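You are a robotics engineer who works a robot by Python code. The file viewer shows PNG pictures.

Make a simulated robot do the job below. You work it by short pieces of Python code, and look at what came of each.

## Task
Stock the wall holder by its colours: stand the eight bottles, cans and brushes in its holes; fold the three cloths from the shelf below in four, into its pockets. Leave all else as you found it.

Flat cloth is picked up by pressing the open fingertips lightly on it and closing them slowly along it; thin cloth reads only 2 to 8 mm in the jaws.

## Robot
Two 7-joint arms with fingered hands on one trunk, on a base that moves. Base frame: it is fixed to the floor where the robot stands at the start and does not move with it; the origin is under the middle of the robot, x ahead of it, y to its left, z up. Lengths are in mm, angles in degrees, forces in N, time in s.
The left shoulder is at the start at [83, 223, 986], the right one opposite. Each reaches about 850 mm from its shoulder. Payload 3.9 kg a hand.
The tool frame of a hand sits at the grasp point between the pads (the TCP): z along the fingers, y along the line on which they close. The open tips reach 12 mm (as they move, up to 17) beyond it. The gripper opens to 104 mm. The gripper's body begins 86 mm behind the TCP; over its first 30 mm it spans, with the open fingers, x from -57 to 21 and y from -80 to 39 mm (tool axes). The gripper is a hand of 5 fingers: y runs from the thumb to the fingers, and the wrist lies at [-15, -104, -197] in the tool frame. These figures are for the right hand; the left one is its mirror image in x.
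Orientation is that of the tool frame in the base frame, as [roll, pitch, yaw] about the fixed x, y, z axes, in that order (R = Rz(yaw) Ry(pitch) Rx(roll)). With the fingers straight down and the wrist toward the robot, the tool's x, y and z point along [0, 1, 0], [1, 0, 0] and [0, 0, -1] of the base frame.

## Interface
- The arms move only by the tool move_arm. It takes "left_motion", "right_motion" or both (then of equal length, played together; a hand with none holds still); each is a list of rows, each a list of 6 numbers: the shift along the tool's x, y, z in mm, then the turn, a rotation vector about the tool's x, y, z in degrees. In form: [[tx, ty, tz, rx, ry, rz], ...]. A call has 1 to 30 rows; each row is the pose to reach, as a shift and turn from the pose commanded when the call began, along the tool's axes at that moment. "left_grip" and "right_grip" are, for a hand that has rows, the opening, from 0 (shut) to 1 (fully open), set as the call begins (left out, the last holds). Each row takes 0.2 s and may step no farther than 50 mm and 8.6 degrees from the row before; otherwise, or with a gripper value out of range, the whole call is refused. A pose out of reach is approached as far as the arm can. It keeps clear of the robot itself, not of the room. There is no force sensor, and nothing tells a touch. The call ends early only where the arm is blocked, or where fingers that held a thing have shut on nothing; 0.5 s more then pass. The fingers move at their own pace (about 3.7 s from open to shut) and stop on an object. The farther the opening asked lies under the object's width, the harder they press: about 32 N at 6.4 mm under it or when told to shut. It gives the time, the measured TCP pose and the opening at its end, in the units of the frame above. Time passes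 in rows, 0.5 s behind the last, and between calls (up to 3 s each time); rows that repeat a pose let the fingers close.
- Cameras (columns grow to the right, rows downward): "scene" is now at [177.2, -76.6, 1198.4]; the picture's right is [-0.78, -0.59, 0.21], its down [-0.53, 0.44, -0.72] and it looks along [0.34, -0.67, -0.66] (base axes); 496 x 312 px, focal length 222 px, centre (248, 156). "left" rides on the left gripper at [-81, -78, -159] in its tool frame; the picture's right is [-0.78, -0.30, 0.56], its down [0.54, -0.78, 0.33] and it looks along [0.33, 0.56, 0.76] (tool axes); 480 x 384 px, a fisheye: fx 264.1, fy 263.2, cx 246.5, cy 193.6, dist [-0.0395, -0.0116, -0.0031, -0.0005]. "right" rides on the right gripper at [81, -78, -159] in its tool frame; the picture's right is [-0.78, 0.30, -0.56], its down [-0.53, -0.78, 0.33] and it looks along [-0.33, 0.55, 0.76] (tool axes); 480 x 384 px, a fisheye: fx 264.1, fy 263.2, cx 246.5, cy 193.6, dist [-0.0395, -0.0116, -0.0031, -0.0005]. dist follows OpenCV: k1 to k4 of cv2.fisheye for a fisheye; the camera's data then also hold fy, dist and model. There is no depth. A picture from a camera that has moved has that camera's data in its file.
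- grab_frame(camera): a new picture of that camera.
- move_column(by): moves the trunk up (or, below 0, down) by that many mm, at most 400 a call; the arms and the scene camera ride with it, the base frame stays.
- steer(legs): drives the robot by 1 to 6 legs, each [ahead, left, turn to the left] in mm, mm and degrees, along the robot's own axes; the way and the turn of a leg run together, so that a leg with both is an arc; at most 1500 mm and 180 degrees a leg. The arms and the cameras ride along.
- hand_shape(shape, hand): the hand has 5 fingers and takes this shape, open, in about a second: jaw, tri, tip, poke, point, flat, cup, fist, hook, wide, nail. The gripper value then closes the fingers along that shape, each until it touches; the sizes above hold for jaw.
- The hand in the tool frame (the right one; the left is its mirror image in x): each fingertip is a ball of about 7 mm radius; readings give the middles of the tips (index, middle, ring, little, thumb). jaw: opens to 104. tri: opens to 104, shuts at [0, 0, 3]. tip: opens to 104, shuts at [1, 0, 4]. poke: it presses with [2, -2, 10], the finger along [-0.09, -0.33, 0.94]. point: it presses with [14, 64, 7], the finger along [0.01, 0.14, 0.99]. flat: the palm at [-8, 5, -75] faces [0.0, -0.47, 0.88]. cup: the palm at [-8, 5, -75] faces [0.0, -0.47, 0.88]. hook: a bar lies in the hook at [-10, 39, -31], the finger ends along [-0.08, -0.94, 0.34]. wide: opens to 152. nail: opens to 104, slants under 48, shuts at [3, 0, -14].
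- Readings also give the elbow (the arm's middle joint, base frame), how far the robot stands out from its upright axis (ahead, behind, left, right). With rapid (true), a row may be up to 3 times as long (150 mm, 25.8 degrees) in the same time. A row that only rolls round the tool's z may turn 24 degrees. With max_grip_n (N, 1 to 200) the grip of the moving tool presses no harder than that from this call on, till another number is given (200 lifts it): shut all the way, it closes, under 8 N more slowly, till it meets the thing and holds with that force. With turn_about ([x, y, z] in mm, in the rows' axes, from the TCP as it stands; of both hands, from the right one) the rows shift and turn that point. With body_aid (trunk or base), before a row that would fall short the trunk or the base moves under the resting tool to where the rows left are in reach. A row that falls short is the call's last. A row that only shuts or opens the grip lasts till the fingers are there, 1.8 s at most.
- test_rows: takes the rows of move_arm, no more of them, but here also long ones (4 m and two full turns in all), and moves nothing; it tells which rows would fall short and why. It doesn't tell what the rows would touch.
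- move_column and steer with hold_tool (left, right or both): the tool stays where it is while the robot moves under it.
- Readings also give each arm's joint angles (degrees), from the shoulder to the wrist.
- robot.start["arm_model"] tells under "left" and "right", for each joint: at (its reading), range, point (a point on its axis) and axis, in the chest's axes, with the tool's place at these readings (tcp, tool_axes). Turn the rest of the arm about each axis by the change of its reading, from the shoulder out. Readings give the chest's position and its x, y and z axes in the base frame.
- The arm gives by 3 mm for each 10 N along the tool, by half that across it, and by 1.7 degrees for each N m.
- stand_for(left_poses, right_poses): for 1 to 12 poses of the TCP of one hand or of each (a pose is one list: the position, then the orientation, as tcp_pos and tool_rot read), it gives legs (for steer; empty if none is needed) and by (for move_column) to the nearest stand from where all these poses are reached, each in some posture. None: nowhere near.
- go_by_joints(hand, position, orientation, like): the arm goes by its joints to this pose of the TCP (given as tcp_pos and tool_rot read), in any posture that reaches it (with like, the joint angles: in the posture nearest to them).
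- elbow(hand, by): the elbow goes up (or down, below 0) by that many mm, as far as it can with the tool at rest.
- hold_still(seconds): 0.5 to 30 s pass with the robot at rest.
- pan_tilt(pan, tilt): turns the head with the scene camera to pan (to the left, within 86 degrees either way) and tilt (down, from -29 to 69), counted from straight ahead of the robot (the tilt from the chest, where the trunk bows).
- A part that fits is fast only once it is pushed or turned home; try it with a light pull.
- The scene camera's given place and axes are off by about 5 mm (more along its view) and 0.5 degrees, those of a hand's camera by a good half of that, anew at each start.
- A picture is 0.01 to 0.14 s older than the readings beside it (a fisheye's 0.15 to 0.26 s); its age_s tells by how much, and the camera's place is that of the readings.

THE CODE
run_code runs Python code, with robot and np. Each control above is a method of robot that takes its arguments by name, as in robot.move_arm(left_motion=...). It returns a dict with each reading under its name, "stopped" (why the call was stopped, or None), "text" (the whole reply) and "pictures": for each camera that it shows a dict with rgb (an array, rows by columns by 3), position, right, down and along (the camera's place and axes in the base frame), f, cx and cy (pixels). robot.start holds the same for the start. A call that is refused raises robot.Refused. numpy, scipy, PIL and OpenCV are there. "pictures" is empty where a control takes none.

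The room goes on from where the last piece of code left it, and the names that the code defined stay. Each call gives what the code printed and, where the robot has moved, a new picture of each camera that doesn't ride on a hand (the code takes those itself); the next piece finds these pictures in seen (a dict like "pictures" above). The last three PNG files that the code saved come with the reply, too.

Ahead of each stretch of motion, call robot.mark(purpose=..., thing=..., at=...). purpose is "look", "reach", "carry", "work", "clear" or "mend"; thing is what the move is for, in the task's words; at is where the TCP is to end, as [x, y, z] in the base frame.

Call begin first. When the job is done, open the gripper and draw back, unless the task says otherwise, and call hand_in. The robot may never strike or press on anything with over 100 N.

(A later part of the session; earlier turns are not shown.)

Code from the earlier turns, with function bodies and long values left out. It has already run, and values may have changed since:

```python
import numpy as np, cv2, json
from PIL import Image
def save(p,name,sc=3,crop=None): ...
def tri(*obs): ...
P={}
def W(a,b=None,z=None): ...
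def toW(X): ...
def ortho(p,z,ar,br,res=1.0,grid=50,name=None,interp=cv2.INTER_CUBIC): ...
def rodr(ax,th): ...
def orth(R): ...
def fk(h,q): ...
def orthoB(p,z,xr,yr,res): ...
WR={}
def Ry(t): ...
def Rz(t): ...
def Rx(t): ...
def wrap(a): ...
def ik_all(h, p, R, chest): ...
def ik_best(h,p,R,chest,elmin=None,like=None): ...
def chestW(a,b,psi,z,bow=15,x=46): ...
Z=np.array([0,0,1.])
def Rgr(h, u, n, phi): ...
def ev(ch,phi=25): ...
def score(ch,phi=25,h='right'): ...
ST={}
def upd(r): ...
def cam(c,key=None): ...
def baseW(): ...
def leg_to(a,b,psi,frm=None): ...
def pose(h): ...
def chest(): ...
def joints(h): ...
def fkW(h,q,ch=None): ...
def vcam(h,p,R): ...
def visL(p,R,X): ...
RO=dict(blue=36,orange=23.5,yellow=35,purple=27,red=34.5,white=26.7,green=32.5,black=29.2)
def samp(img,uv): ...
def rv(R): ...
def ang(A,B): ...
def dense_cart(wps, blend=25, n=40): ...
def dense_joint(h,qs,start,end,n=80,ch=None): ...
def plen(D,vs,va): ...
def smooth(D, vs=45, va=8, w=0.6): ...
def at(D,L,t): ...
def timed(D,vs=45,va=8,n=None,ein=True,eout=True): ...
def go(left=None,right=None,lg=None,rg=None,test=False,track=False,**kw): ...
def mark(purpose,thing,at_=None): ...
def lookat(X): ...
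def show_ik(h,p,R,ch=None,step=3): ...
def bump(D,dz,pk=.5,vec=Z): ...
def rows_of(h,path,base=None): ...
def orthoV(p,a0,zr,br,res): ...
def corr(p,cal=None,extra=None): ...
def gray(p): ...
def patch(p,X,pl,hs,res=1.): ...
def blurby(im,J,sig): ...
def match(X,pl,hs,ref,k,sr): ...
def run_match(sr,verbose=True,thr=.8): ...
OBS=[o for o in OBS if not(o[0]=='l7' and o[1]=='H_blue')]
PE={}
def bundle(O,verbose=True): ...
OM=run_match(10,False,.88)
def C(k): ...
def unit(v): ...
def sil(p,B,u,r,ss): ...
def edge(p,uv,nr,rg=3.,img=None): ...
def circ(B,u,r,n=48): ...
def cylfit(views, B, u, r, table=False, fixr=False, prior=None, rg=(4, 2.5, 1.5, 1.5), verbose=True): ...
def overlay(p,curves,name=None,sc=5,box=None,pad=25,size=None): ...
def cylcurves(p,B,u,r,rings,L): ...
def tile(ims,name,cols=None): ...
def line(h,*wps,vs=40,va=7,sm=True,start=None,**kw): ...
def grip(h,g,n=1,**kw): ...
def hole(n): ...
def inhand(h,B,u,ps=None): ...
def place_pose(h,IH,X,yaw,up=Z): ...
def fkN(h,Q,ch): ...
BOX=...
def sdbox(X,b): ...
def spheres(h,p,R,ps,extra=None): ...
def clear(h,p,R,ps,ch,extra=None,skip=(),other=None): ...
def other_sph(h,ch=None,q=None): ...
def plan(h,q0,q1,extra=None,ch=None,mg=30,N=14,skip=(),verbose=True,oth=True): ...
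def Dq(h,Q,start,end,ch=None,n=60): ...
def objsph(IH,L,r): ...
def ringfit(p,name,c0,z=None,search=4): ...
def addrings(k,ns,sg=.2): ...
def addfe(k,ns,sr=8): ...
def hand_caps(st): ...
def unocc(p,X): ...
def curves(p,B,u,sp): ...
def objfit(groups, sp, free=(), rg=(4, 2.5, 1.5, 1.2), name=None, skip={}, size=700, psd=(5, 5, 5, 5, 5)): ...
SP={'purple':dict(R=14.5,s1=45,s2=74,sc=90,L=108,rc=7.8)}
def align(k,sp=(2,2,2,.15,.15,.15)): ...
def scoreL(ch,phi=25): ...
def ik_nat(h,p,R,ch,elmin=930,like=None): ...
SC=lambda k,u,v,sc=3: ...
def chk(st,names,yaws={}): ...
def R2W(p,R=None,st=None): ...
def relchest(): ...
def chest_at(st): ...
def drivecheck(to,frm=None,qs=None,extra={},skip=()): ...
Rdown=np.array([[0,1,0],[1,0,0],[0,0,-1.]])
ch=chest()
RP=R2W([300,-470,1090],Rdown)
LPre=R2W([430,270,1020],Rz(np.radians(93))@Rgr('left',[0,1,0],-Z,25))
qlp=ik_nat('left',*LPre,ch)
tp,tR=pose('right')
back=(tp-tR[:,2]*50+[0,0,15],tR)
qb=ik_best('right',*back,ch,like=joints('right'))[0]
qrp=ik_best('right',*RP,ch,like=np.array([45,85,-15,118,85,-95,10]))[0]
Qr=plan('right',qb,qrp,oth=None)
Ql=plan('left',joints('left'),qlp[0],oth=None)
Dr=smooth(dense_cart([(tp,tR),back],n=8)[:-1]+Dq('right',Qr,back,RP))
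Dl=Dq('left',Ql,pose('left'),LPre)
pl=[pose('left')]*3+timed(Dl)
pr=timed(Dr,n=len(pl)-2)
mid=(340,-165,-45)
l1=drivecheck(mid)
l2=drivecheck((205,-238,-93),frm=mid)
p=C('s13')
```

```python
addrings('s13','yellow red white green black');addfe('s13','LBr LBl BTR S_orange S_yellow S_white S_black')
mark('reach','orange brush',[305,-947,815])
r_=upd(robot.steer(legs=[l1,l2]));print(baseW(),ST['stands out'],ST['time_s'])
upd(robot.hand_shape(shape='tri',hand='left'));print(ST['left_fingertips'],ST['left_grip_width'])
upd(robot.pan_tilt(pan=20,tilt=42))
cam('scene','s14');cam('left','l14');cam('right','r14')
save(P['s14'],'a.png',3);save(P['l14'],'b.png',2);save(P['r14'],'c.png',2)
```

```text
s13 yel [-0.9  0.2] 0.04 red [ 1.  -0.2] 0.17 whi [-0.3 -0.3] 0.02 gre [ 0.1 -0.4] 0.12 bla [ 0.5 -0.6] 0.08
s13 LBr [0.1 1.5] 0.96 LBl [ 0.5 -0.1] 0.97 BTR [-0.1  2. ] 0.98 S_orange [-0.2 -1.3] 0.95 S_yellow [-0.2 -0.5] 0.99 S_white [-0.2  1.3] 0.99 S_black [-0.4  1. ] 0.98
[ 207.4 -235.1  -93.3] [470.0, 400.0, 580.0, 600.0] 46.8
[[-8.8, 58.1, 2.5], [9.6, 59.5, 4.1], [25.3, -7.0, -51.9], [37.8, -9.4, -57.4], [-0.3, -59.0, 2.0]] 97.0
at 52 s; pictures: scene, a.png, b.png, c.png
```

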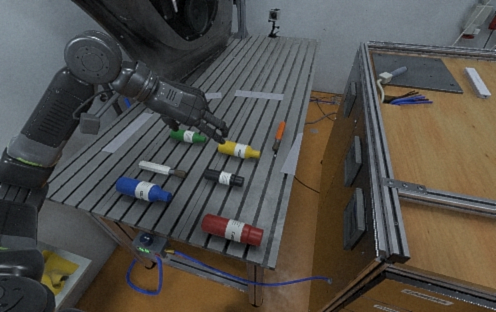

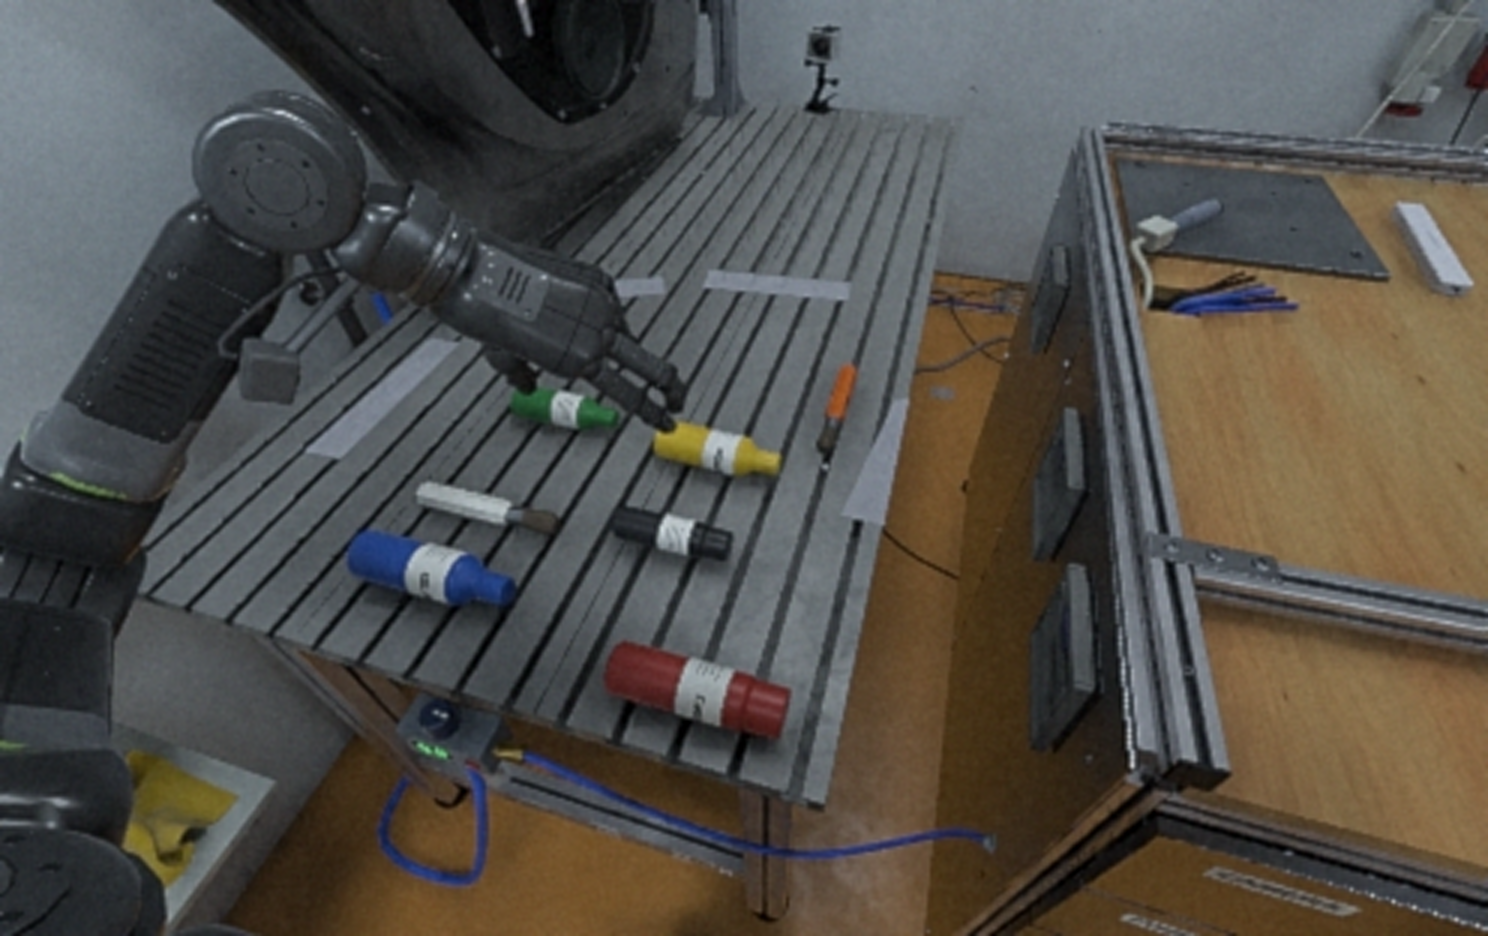

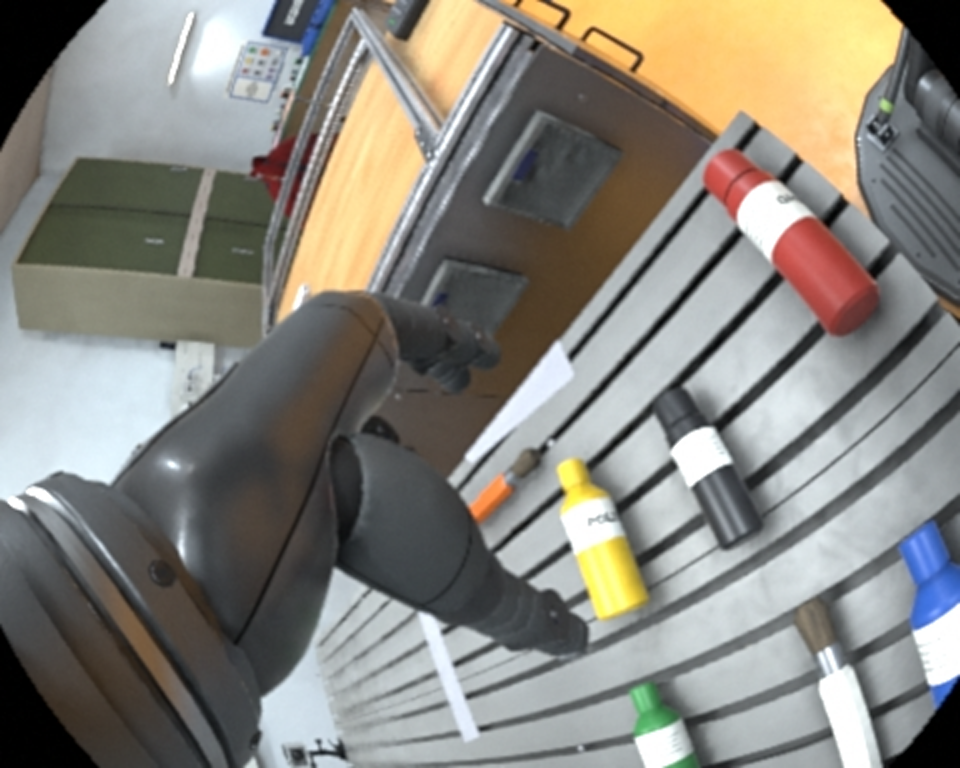

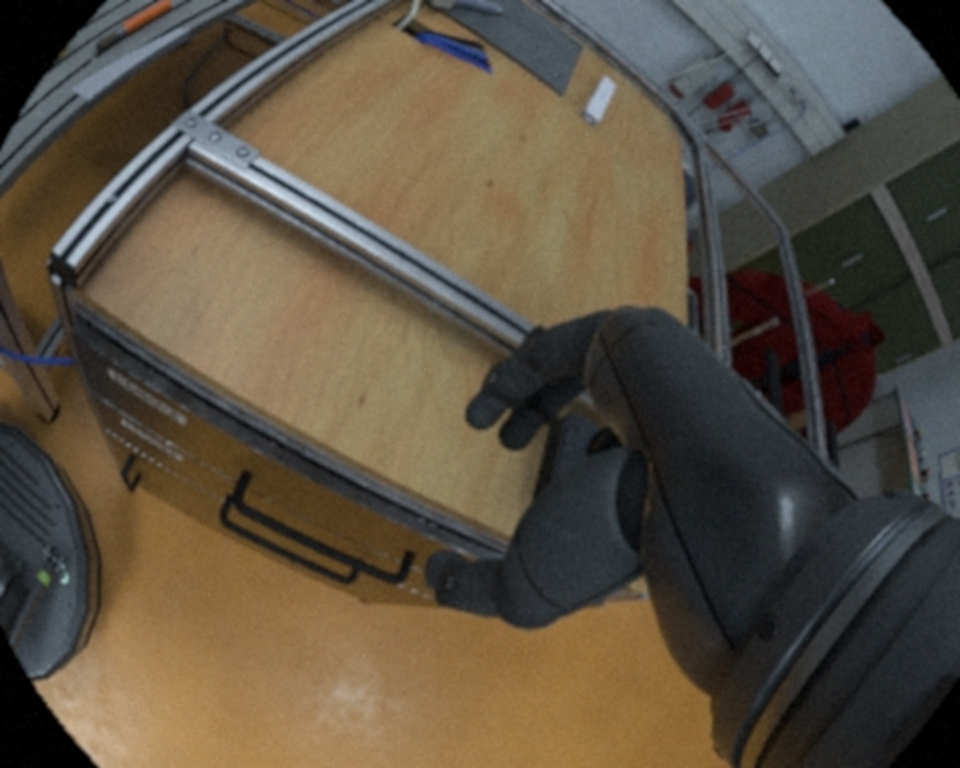

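```python
addfe('s14','T1a T1b T1c T2e T3 dot');addfe('l14','T3 dot');addfe('r14','T3')
bundle(OBS+OM)
im=np.hstack([ortho(C(k),820,(250,740),(-1060,-510),.75,50) for k in('s14','l14')]);Image.fromarray(im).save('a.png')
```

```text
s14 T1a [ 0.2 -0.1] 0.94 T1b [0.1 0.8] 0.98 T1c [-0.6  6.1] 0.73 T2e [0.7 0.1] 0.98 T3 [-1.1  0.9] 0.98 dot [-1.1  3.8] 0.87
l14 T3 [ 1.1 -2.2] 0.99 dot [0.9 0.7] 0.93
r14 T3 [2.4 0.4] 0.98
scene ['4.95', '3.91', '-5.42', '-0.23', '0.17', '-0.33'] ['0.79', '0.88', '0.52', '0.06', '0.05', '0.04']
left ['-2.39', '1.02', '2.26', '-0.20', '0.08', '0.16'] ['0.80', '0.79', '0.75', '0.07', '0.08', '0.06']
right ['2.45', '-3.16', '-4.11', '-0.14', '-0.17', '-0.31'] ['0.61', '0.68', '0.62', '0.07', '0.07', '0.05']
{'l0': 0.08, 'l10': 0.1, 'l14': 0.23, 'l4': 0.1, 'l5': 0.11, 'l7': 0.09, 'l9': 0.08, 'r0': 0.14, 'r10': 0.27, 'r14': 0.21, 'r4': 0.13, 'r5': 0.1, 'r7': 0.01, 'r9': 0.09, 's0': 0.12, 's1': 0.1, 's13': 0.12, 's14': 0.11, 's2': 0.13, 's3': 0.1, 's4': 0.14, 's7': 0.14, 's9': 0.09}
outliers [('s3', 'T1c', [-1.2, -0.0])]
H_black [1107.  -388.5  904.7] [0.7 0.4 0.5]
H_blue [1109.3  142.7  904.7] [0.7 0.5 0.5]
H_green [1107.3 -312.6  904.7] [0.6 0.4 0.5]
H_orange [1108.9   66.8  904.7] [0.7 0.4 0.5]
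H_purple [1108.3  -85.   904.7] [0.6 0.4 0.5]
H_red [1108.  -160.9  904.7] [0.6 0.4 0.5]
H_white [1107.6 -236.8  904.7] [0.6 0.4 0.5]
H_yellow [1108.6   -9.1  904.7] [0.6 0.4 0.5]
T1a [ 897.3 -722.5  798.9] [0.8 0.7 0.7]
T1b [ 846.8 -722.4  798.9] [0.7 0.7 0.7]
T1c [ 838.7 -963.9  798.9] [1.2 1.6 0.7]
T2 [  806.4 -1094.5   798.9] [0.9 1.5 0.7]
T2e [  619.1 -1174.5   798.9] [1.1 1.8 0.7]
T3 [ 259.2 -798.5  798.9] [0.6 0.6 0.7]
TRIM [ 858.1 -353.8  872.6] [1.9 0.9 1.2]
at 52 s; pictures: a.png
```

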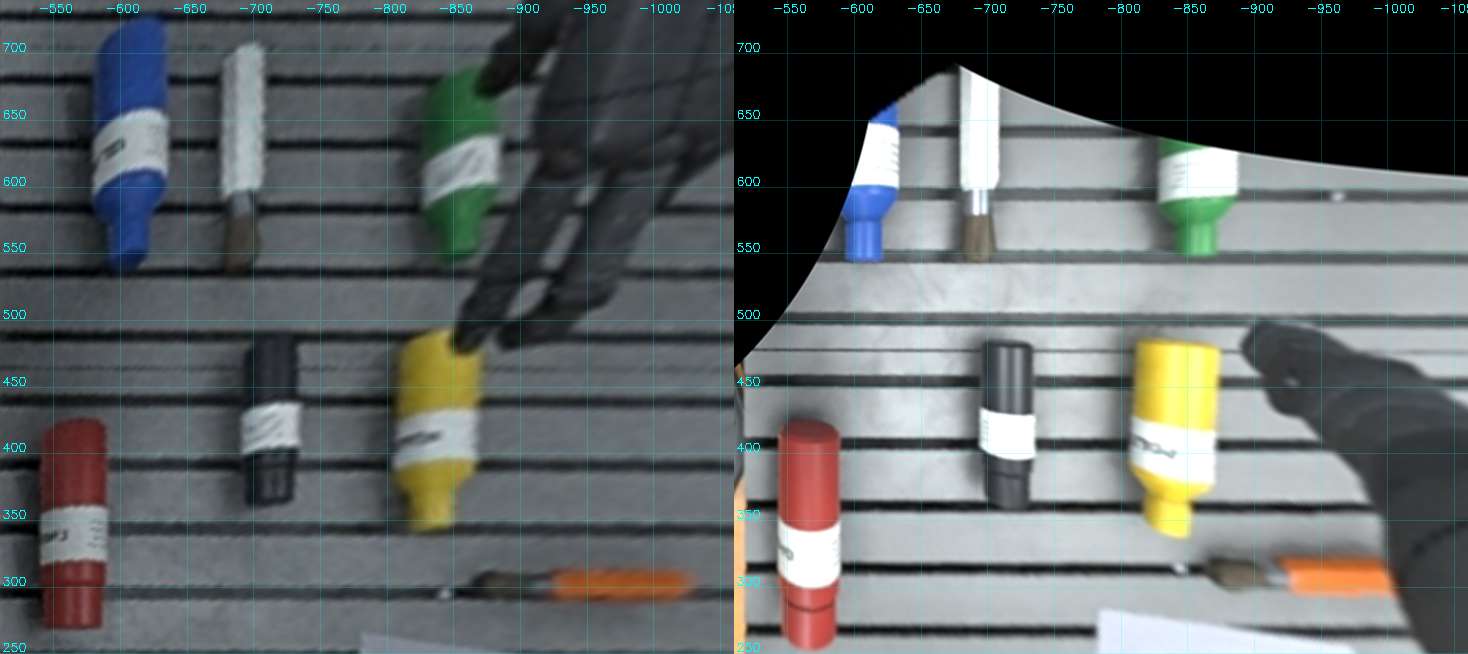

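```python
ZT=799.3
ini={'red':((420,-565),dict(R=22,s1=64,s2=104,sc=120,L=150,rc=20),['l14','s14']),
'black':((483,-713),dict(R=17,s1=50,s2=83,sc=96,L=120,rc=15.5),['l14','s14','r7']),
'yellow':((485,-836),dict(R=21.5,s1=60,s2=99,sc=118,L=144,rc=12),['l14','s14','r7']),
'blue':((706,-606),dict(R=23.5,s1=67,s2=110,sc=132,L=160,rc=13),['l14','s14','r5']),
'green':((680,-853),dict(R=20,s1=56,s2=92,sc=110,L=134,rc=11),['l14','s14','r5','r4'])}
PO={};ims=[]
for n,(ab,sp,ks) in ini.items():
    print(n);o,SP[n]=objfit([(ks,[*ab,ZT+sp['R']],[-1,0,0],True)],sp,free=('R','s1','s2','L','rc'),name='t.png',size=330,rg=(3,2.5,2,1.5,1.2));PO[n]=o[0];ims.append(np.array(Image.open('t.png')))
tile(ims[:3],'a.png',3);tile(ims[3:],'b.png',3)
import os;os.remove('t.png')
```

```text
red
B [ 417.9 -565.1  820.2] u [-100.    -0.6   -0.3] sd [0.1 0.2 0.2 0.2 0.3]
{'R': 22.6, 's1': 62.7, 's2': 101.8, 'sc': 120.0, 'L': 148.7, 'rc': 19.3}
black
B [ 483.2 -714.9  817. ] u [-100.    -0.4    0.3] sd [0.1 0.1 0.2 0.2 0.2]
{'R': 17.5, 's1': 49.7, 's2': 80.8, 'sc': 96.0, 'L': 118.3, 'rc': 15.0}
yellow
B [ 481.1 -839.7  821.6] u [-99.8   5.6   0.1] sd [0.1 0.1 0.2 0.1 0.2]
{'R': 22.1, 's1': 55.8, 's2': 91.4, 'sc': 118.0, 'L': 135.3, 'rc': 12.1}
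blue
B [ 705.3 -605.1  823. ] u [-100.    -0.6   -0.3] sd [0.1 0.2 0.3 0.2 0.3]
{'R': 24.2, 's1': 69.6, 's2': 110.8, 'sc': 132.0, 'L': 162.0, 'rc': 13.0}
green
B [ 677.1 -854.5  818.9] u [-99.9  -3.7  -0. ] sd [0.4 0.4 0.4 0.5 0.3]
{'R': 19.8, 's1': 53.8, 's2': 87.6, 'sc': 110.0, 'L': 135.1, 'rc': 6.1}
at 52 s; pictures: a.png, b.png
```

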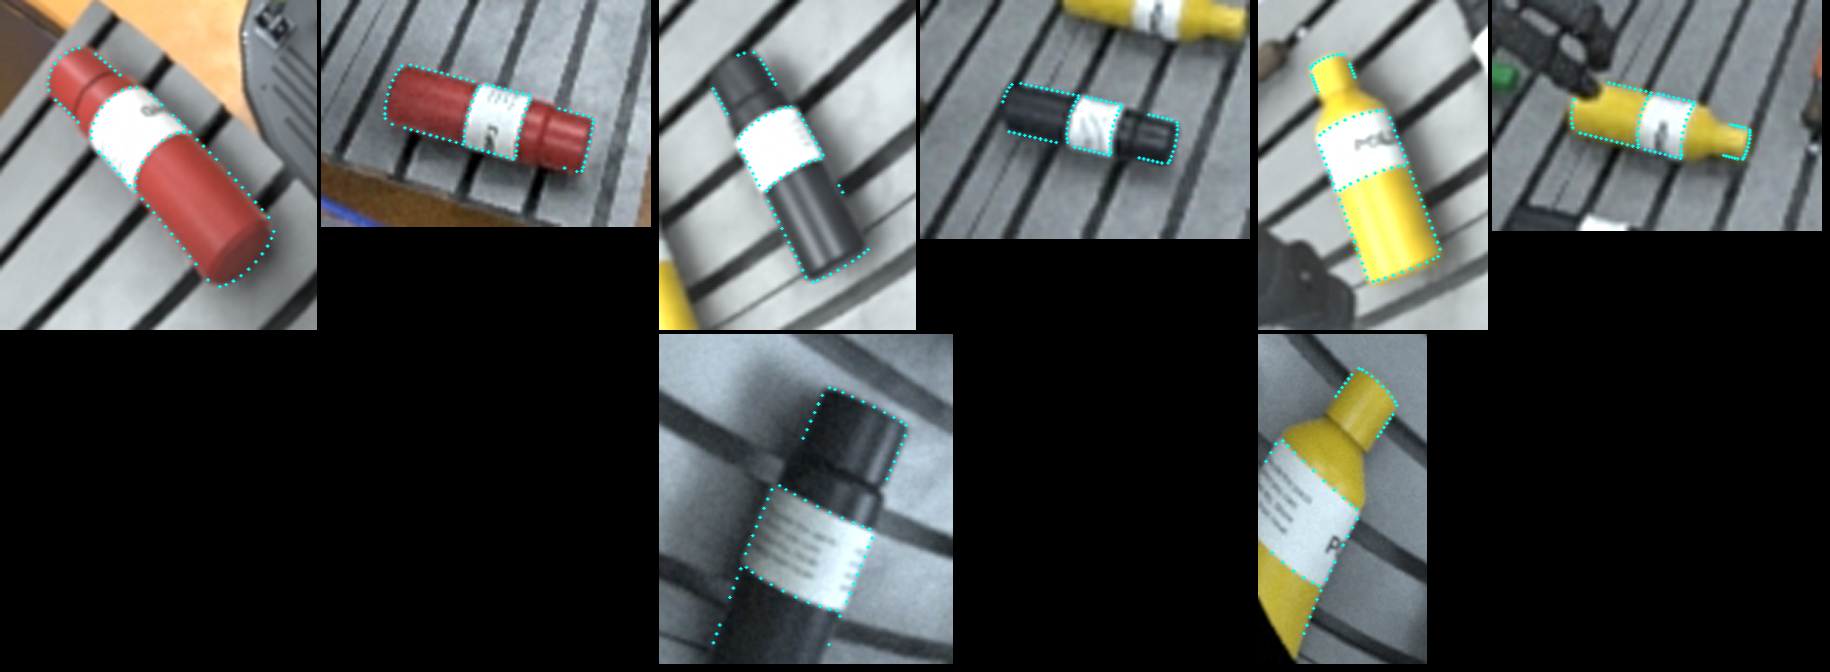

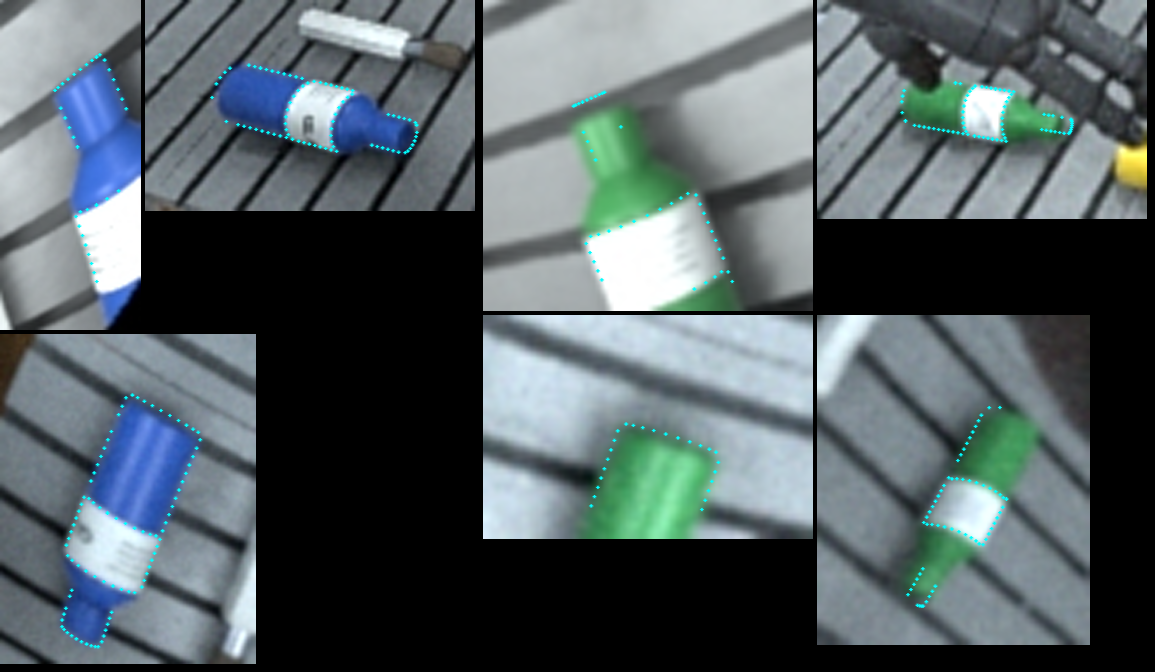

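```python
SP['green'].update(L=128.5,rc=10.9,sc=106);SP['yellow']['sc']=112;SP['blue']['sc']=134
ch=chest();Ro=Rgr('left',[0,1,0],-Z,25);hov=(np.array([303,-935,860.]),Ro)
show_ik('left',[303,-940,813],Ro,step=2)
pl=line('left',([330,-900,920],Ro),hov)
go(pl+line('left',[303,-940,813],start=hov),test=True)
mark('reach','orange brush',hov[0])
go(pl,lg=.42)
cam('left','l15');cam('scene','s15')
save(P['l15'],'a.png',2.5);Image.fromarray(ortho(C('l15'),809,(260,350),(-1050,-840),.15,10)).save('b.png');print(ST['left_fingertips'])
```

```text
[  96.  -11.  139.   39.  -83.  -60. -136.] [ 361. -598. 1124.] 8
    [  93.  -14.  127.   39.  -72.  -64. -135.] [ 349. -595. 1111.] 9
    [  89.  -16.  115.   39.  -61.  -67. -134.] [ 340. -591. 1096.] 7
    [  86.  -17.  103.   39.  -51.  -71. -131.] [ 335. -587. 1079.] 6
    [  82.  -18.   90.   39.  -41.  -74. -128.] [ 333. -583. 1062.] 5
    [  78.  -17.   78.   39.  -30.  -76. -125.] [ 336. -579. 1044.] 6
    [  74.  -16.   65.   39.  -20.  -78. -121.] [ 341. -576. 1028.] 7
    [  70.  -14.   53.   39.   -9.  -79. -117.] [ 350. -573. 1013.] 9
    [  68.  -11.   41.   39.    1.  -79. -113.] [ 362. -571. 1000.] 12
    [  65.   -8.   29.   39.   12.  -79. -108.] [ 377. -569.  990.] 15
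    [  64.   -5.   18.   39.   22.  -78. -104.] [ 393. -568.  983.] 18
    [  63.   -1.    6.   39.   32.  -76. -101.] [ 411. -568.  979.] 22
    [ 63.   3.  -5.  39.  43. -73. -97.] [ 429. -569.  979.] 26
    [ 64.   7. -17.  39.  53. -70. -94.] [ 446. -570.  983.] 30
    [ 65.  10. -28.  39.  64. -67. -92.] [ 462. -572.  990.] 33
    [ 67.  13. -40.  39.  74. -63. -90.] [ 477. -575. 1000.] 36
    [ 70.  16. -52.  39.  85. -59. -89.] [ 488. -579. 1013.] 37
    [ 74.  18. -65.  39.  96. -55. -90.] [ 497. -582. 1028.] 37
    [ 77.  19. -77.  39. 108. -51. -91.] [ 502. -586. 1045.] 37
    [ 81.  20. -90.  39. 121. -47. -93.] [ 504. -590. 1062.] 37
    [  86.   19. -103.   39.  135.  -44.  -96.] [ 502. -594. 1079.] 29
    [  89.   18. -115.   39.  150.  -41. -101.] [ 496. -597. 1096.] 14
    [ 96. -11. 139.  39.  97.  60.  44.] [ 361. -598. 1124.] 8
    [ 93. -14. 127.  39. 108.  64.  45.] [ 349. -595. 1111.] 9
    [ 89. -16. 115.  39. 119.  67.  46.] [ 340. -591. 1096.] 7
    [ 86. -17. 103.  39. 129.  71.  49.] [ 335. -587. 1079.] 6
    [ 82. -18.  90.  39. 139.  74.  52.] [ 333. -583. 1062.] 5
    [ 78. -17.  78.  39. 150.  76.  55.] [ 336. -579. 1044.] 6
    [  64.   -5.   18.   39. -158.   78.   76.] [ 393. -568.  983.] 6
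    [  63.   -1.    6.   39. -148.   76.   79.] [ 411. -568.  979.] 16
    [  63.    3.   -5.   39. -137.   73.   83.] [ 429. -569.  979.] 26
    [  64.    7.  -17.   39. -127.   70.   86.] [ 446. -570.  983.] 30
    [  65.   10.  -28.   39. -116.   67.   88.] [ 462. -572.  990.] 33
    [  67.   13.  -40.   39. -106.   63.   90.] [ 477. -575. 1000.] 36
    [ 70.  16. -52.  39. -95.  59.  91.] [ 488. -579. 1013.] 37
    [ 74.  18. -65.  39. -84.  55.  90.] [ 497. -582. 1028.] 37
    [ 77.  19. -77.  39. -72.  51.  89.] [ 502. -586. 1045.] 37
    [ 81.  20. -90.  39. -59.  47.  87.] [ 504. -590. 1062.] 37
    [  86.   19. -103.   39.  -45.   44.   84.] [ 502. -594. 1079.] 37
    [  89.   18. -115.   39.  -30.   41.   79.] [ 496. -597. 1096.] 32
    [  93.   16. -128.   39.  -15.   39.   73.] [ 487. -601. 1111.] 19
    [  96.   13. -140.   39.    2.   39.   66.] [ 475. -603. 1124.] 7
every row is in reach
left fingertips at the last pose, as now bent (base frame): [[-88.0, -960.0, 806.0], [-95.0, -975.0, 813.0], [-29.0, -989.0, 873.0], [-31.0, -995.0, 884.0], [19.0, -1007.0, 811.0]]
left at [ 303.5 -934.2  859.5] err [ 0.5  0.8 -0.5] 0.2 w 41.9 q [ 67.7  15.9 -37.   48.   70.6 -68.9 -83.5] t 58.1
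[[-7.8, 28.9, 4.2], [8.8, 29.9, 3.5], [25.0, -7.2, -55.3], [37.2, -9.1, -61.9], [0.2, -29.1, 2.6]]
at 58 s; pictures: scene, a.png, b.png
```

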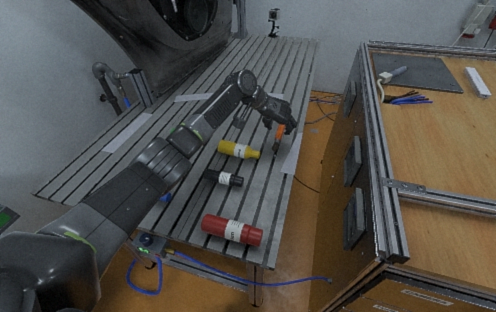

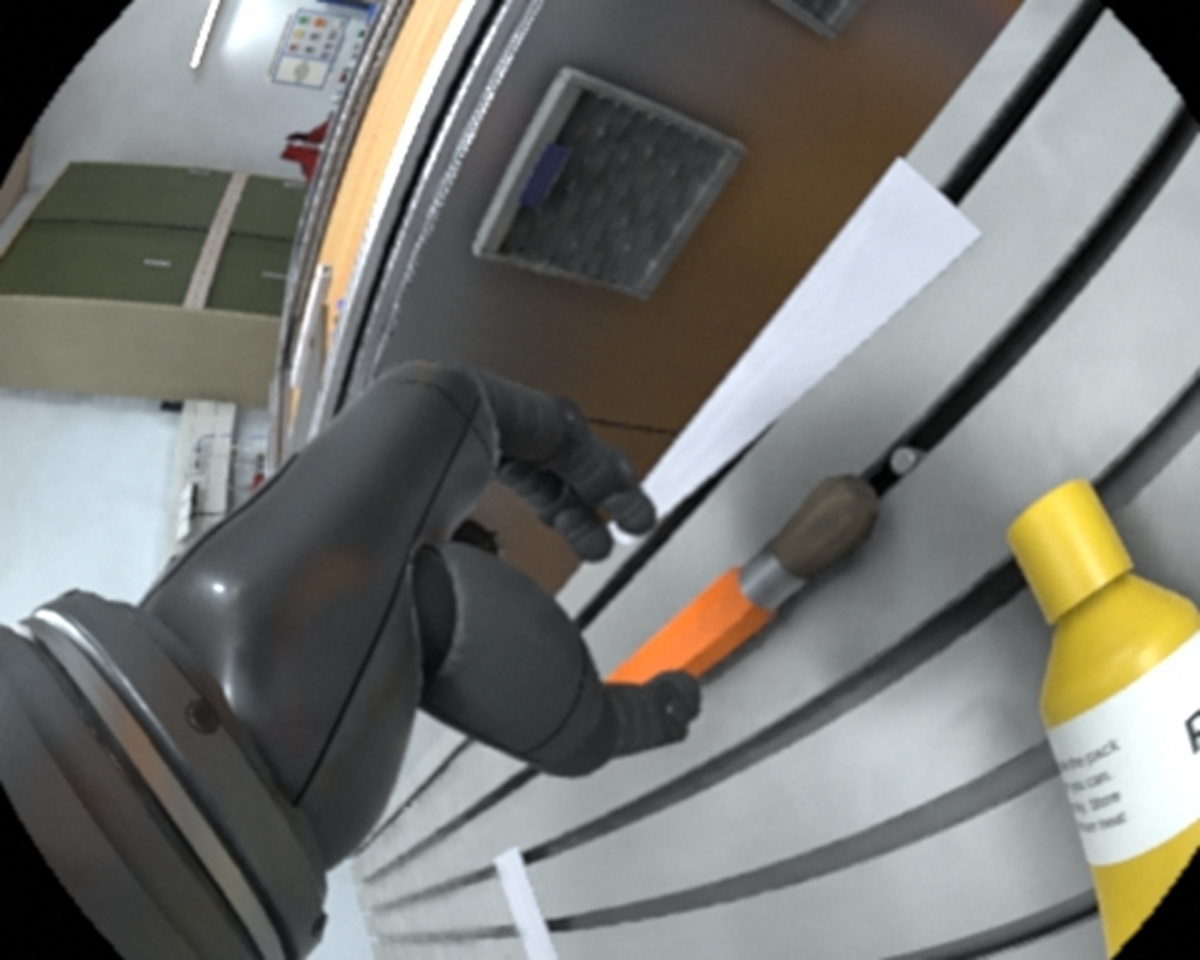

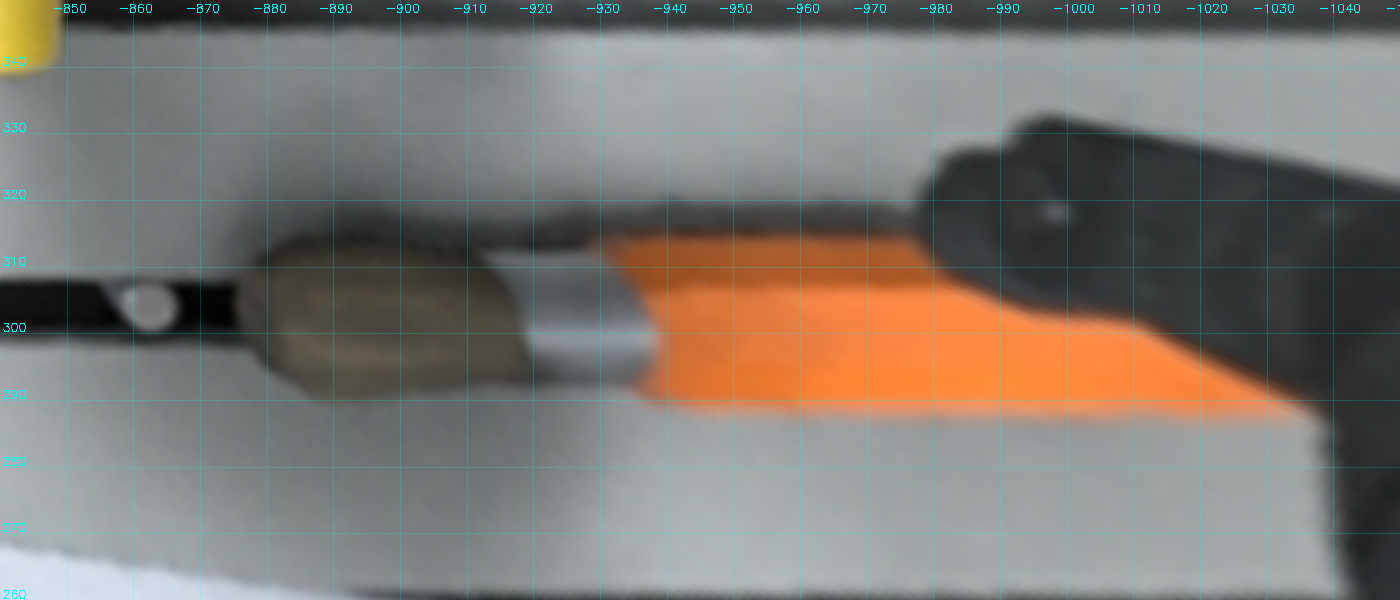

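```python
curves_b=curves
def curves(p,B,u,sp):
    if 'brush' not in sp: return curves_b(p,B,u,sp)
    o=toW(p['position']);v=o-B;ho=v@u;v=unit(v-u*ho);t=np.cross(u,v);out=[]
    def arc(s_,r_,lo,hi,n):
        a=np.radians(np.linspace(lo,hi,n));return B+s_*u+r_*(np.outer(np.cos(a),v)+np.outer(np.sin(a),t))
    R=sp.get('R'+p.get('key',''),sp['R'])
    out+=list(sil(p,B,u,R,np.linspace(3,sp['s2']-6,24)))+list(sil(p,B,u,sp['rc'],np.linspace(sp['s2']+5,sp['L']-3,5)))
    out+=[arc(sp['s2'],sp['rc'],-55,55,8),arc(sp['L'],sp['rc'],-55,55,8)]
    out.append(arc(0,R,-50,50,6) if p['_top0'] else arc(0,R,125,235,6))
    out+=list(sil(p,B,u,sp['rb'],np.linspace(sp['L']+17,sp['L']+25,4)))
    return out
addfe('l15','T3 dot');align('l15',(1.5,1.5,1.5,.1,.1,.1))
SP['orange']=dict(brush=1,R=10.5,Rl15=11,Rs14=11.5,Rr7=11.5,Rl14=11,s2=100,L=119,rc=8.3,rb=10.5)
o,SP['orange']=objfit([(['l15','s14','r7','l14'],[302.5,-1030,809.5],[0,1,0],True)],SP['orange'],free=('R','Rl15','Rs14','Rr7','Rl14','s2','L','rc','rb'),name='a.png',size=600,rg=(3,2.5,2,1.5));PO['orange']=o[0]
```

```text
l15 T3 [ 0.6 -0.4] 0.99 dot [0.  0.8] 0.90
l15 shift [-0.4  0.5  0.3] rot [ 1.  0. -1.] res [[-0.0, -0.0]]
B [  302.6 -1024.5   814.4] u [  1.4 100.   -0.7] sd [0.1 0.3 1.2 0.2 0.3]
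{'brush': 1.0, 'R': 15.0, 'Rl15': 11.1, 'Rs14': 8.7, 'Rr7': 11.0, 'Rl14': 10.2, 's2': 98.1, 'L': 113.8, 'rc': 8.8, 'rb': 11.1}
at 58 s; pictures: a.png
```

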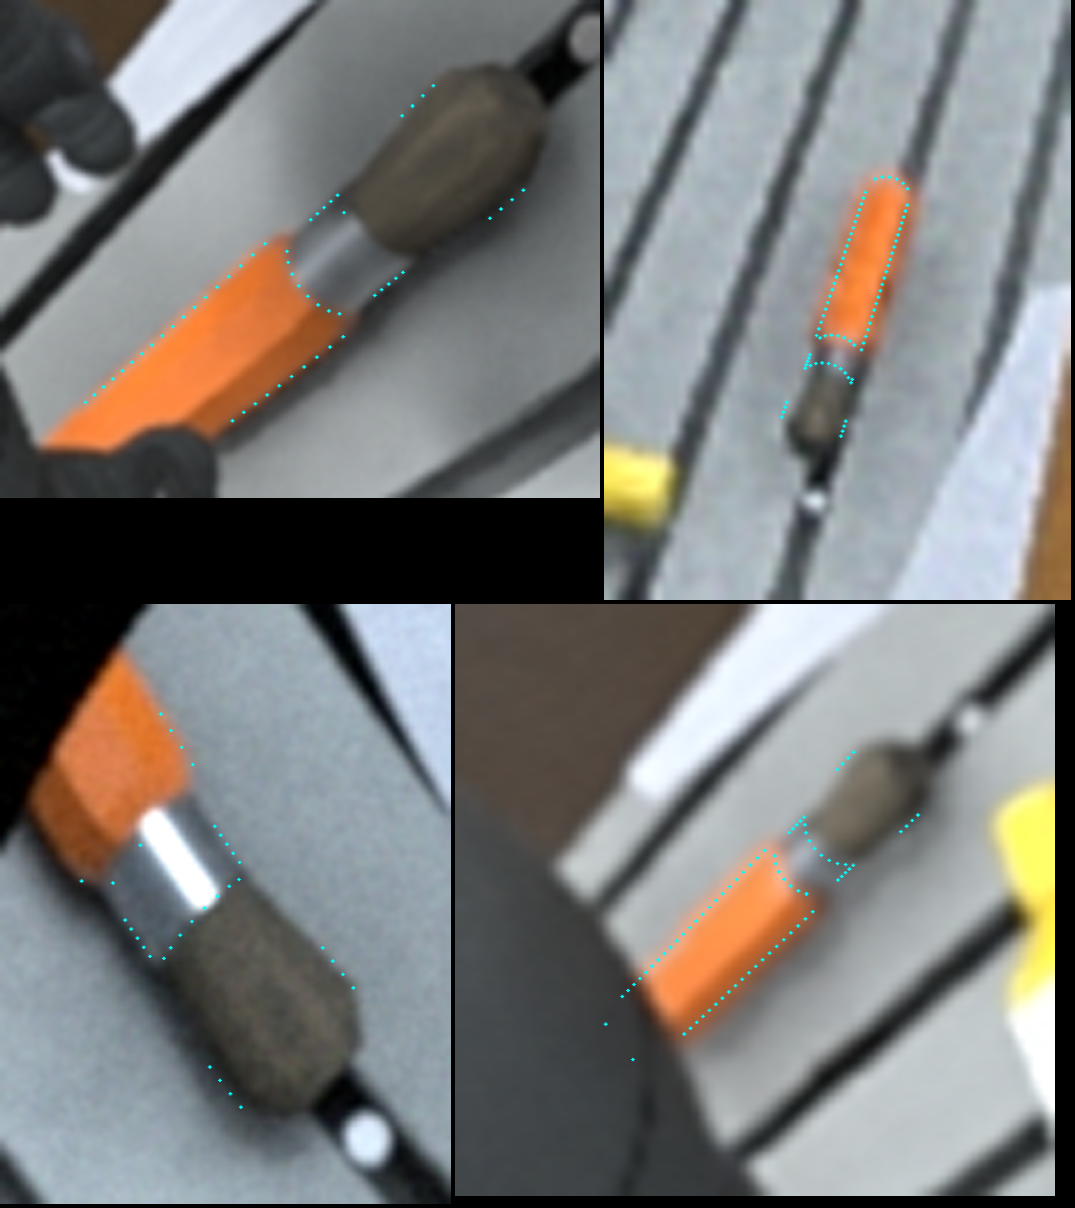

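```python
CW=[.15]
def edge(p,uv,nr,rg=3.,img=None):
    img=p['rgb'].astype(float) if img is None else img
    t=np.arange(-rg-1,rg+1.01,.25);tg=np.stack([-nr[:,1],nr[:,0]],1)
    pr=sum(samp(img,uv[:,None]+t[None,:,None]*nr[:,None]+o*tg[:,None]) for o in(-1,0,1))/3
    from scipy.ndimage import gaussian_filter1d
    g=gaussian_filter1d(pr,2.,axis=1,order=1);Y=g@[.3,.59,.11];g=np.sqrt(Y**2+CW[0]*((g-Y[...,None])**2).sum(-1))[:,4:-4];t=t[4:-4]
    i=np.clip(g.argmax(1),1,len(t)-2);k=np.arange(len(i));a,b,c=g[k,i-1],g[k,i],g[k,i+1]
    return t[i]+.25*np.clip(.5*(a-c)/(a-2*b+c-1e-9),-1,1),b*4
CW[0]=1.2
SP['orange']=dict(brush=1,R=10.2,Rl15=11,Rs14=11.5,Rr7=11.5,Rl14=11,s2=100,L=117,rc=8.8,rb=11)
o,SP['orange']=objfit([(['l15','s14','r7','l14'],[301.5,-1029,809.5],[0,1,0],True)],SP['orange'],free=('Rl15','Rs14','Rr7','Rl14','s2','L','rc','rb'),name='a.png',size=500,rg=(3,2.5,2,1.5));PO['orange']=o[0]
o1,_=objfit([(['l15'],*o[0],True)],SP['orange'],free=('Rl15',))
```

```text
B [  301.2 -1024.7   810.3] u [  1.2 100.   -0.3] sd [0.1 0.2 1.1 0.2 0.2]
{'brush': 1.0, 'R': 10.2, 'Rl15': 11.5, 'Rs14': 11.0, 'Rr7': 11.2, 'Rl14': 11.2, 's2': 95.1, 'L': 113.2, 'rc': 9.0, 'rb': 11.2}
B [  300.8 -1024.5   809.8] u [  1.3 100.    0. ] sd [0.2 0.5 0.4 0.2 0.3]
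{'brush': 1.0, 'R': 10.2, 'Rl15': 11.5, 'Rs14': 11.0, 'Rr7': 11.2, 'Rl14': 11.2, 's2': 95.1, 'L': 113.2, 'rc': 9.0, 'rb': 11.2}
at 58 s; pictures: a.png
```

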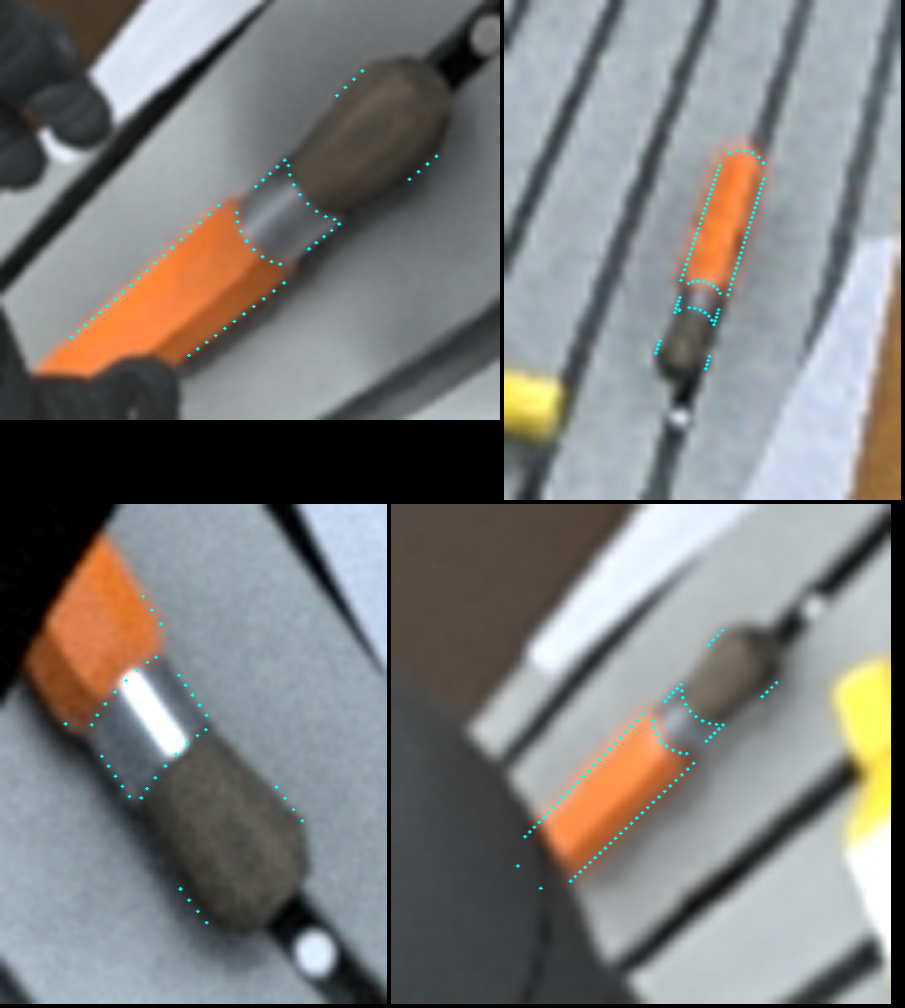

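```python
B,u=PO['orange'];u=unit([u[0],u[1],0]);Ro=Rgr('left',u,-Z,20)
G=(np.array([*(B+u*80)[:2],814.3]),Ro)
mark('reach','orange brush',G[0])
go(line('left',(G[0]+[0,3,15],Ro),G,vs=18),lg=.38)
cam('left','l16a')
grip('left',0,max_grip_n=22)
cam('left','l16');Gp=pose('left')
PE['l16']=PE['l16a']=PE['l15']
o1,_=objfit([(['l16a'],B,u,True)],SP['orange'],free=('R',) if 0 else ())
SP['orange']['Rl16']=11.3
o2,_=objfit([(['l16'],*o1[0],True)],SP['orange'],free=('Rl16',),name='a.png')
tile([P['l16a']['rgb'][150:340,170:400].repeat(3,0).repeat(3,1),P['l16']['rgb'][150:340,170:400].repeat(3,0).repeat(3,1)],'b.png')
```

```text
left at [ 301.8 -944.9  815.3] err [-0.3 -0.1  1. ] 0.2 w 39.0 q [ 73.9   7.8 -35.7  22.4  73.2 -67.3 -96.9] t 59.6
left w 17.7 [[-9.0, 15.1, 4.3], [9.1, 14.8, 4.0], [0.0, -18.0, 2.8]] t 61.3
B [  298.2 -1023.8   810.3] u [ 4.1 99.9  0.2] sd [0.3 0.4 0.5 0.3 0.3]
{'brush': 1.0, 'R': 10.2, 'Rl15': 11.5, 'Rs14': 11.0, 'Rr7': 11.2, 'Rl14': 11.2, 's2': 95.1, 'L': 113.2, 'rc': 9.0, 'rb': 11.2}
B [  301.2 -1025.1   810.1] u [  1.5 100.    0.1] sd [0.3 0.5 0.5 0.4 0.3]
{'brush': 1.0, 'R': 10.2, 'Rl15': 11.5, 'Rs14': 11.0, 'Rr7': 11.2, 'Rl14': 11.2, 's2': 95.1, 'L': 113.2, 'rc': 9.0, 'rb': 11.2, 'Rl16': 11.3}
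at 61 s; pictures: scene, a.png, b.png
```

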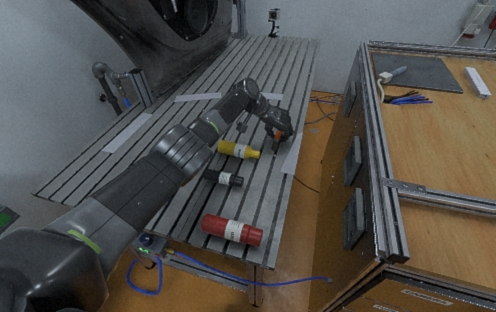

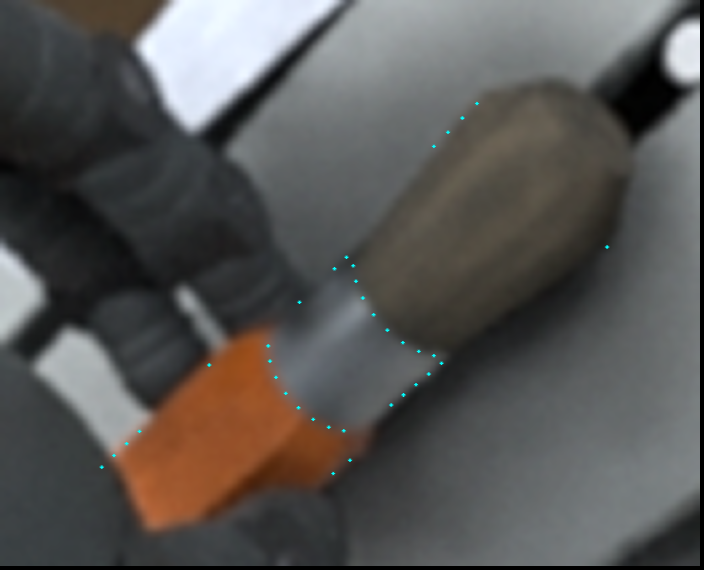

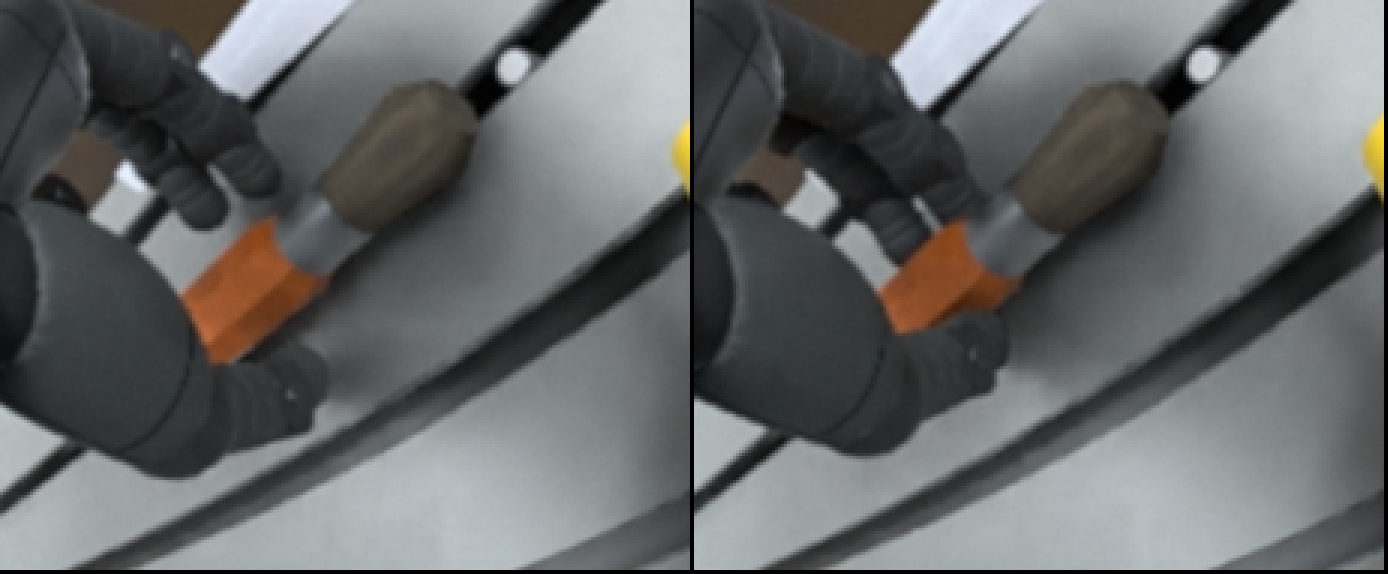

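```python
IH=inhand('left',*o2[0],Gp);print(IH[0],IH[1]*100)
mark('carry','orange brush',hole('orange')+[0,0,35])
go(line('left',Gp[0]+[0,3,35],Gp[0]+[30,90,150]))
cam('left','l17')
ZS=(185,-238,-63)
lg=drivecheck(ZS,extra={'left':objsph(IH,150,12)})
upd(robot.steer(legs=[lg]));print(baseW())
upd(robot.pan_tilt(pan=70,tilt=24))
cam('scene','s18');cam('left','l18')
ch=chest()
for yw in(-20,-35,-50):
    H1=place_pose('left',IH,hole('orange')+[0,0,15],yw);print(yw,ik_nat('left',*H1,ch))
save(P['s18'],'a.png',3)
tile([P[k]['rgb'][150:340,170:400].repeat(3,0).repeat(3,1) for k in('l16','l18')],'b.png')
```

```text
[73.6 -0.1 32.2] [-93.9  -0.4 -34.3]
left at [ 331.9 -854.3  965.2] err [-0.1  0.6  0.1] 0.1 w 16.1 q [ 67.6  27.3 -34.1  75.6  74.9 -85.7 -62.8] t 63.2
leg [-1.8, -22.7, 30.3] min clear L,R,base,torso [101. 146.  41.  95.] at [2 1 0 1]
[ 188.9 -235.9  -63.3]
-20 (array([ -4.3,  48.4,  79.8,  71.8,   7.7, -44.4,  87.6]), array([619.4, -23.5, 930.6]), np.float64(61.71729597105026))
-35 (array([-44.9,  54.1,  79.2,  63.3,  50. , -26.1,  86.8]), array([ 589.3,   77.8, 1013.6]), np.float64(21.11543102059619))
-50 (array([-55.9,  60.6,  79.2,  45. , 119.1, -27. ,  24.8]), array([ 609. ,   78.8, 1056.8]), np.float64(10.130049708496657))
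at 67 s; pictures: scene, a.png, b.png
```

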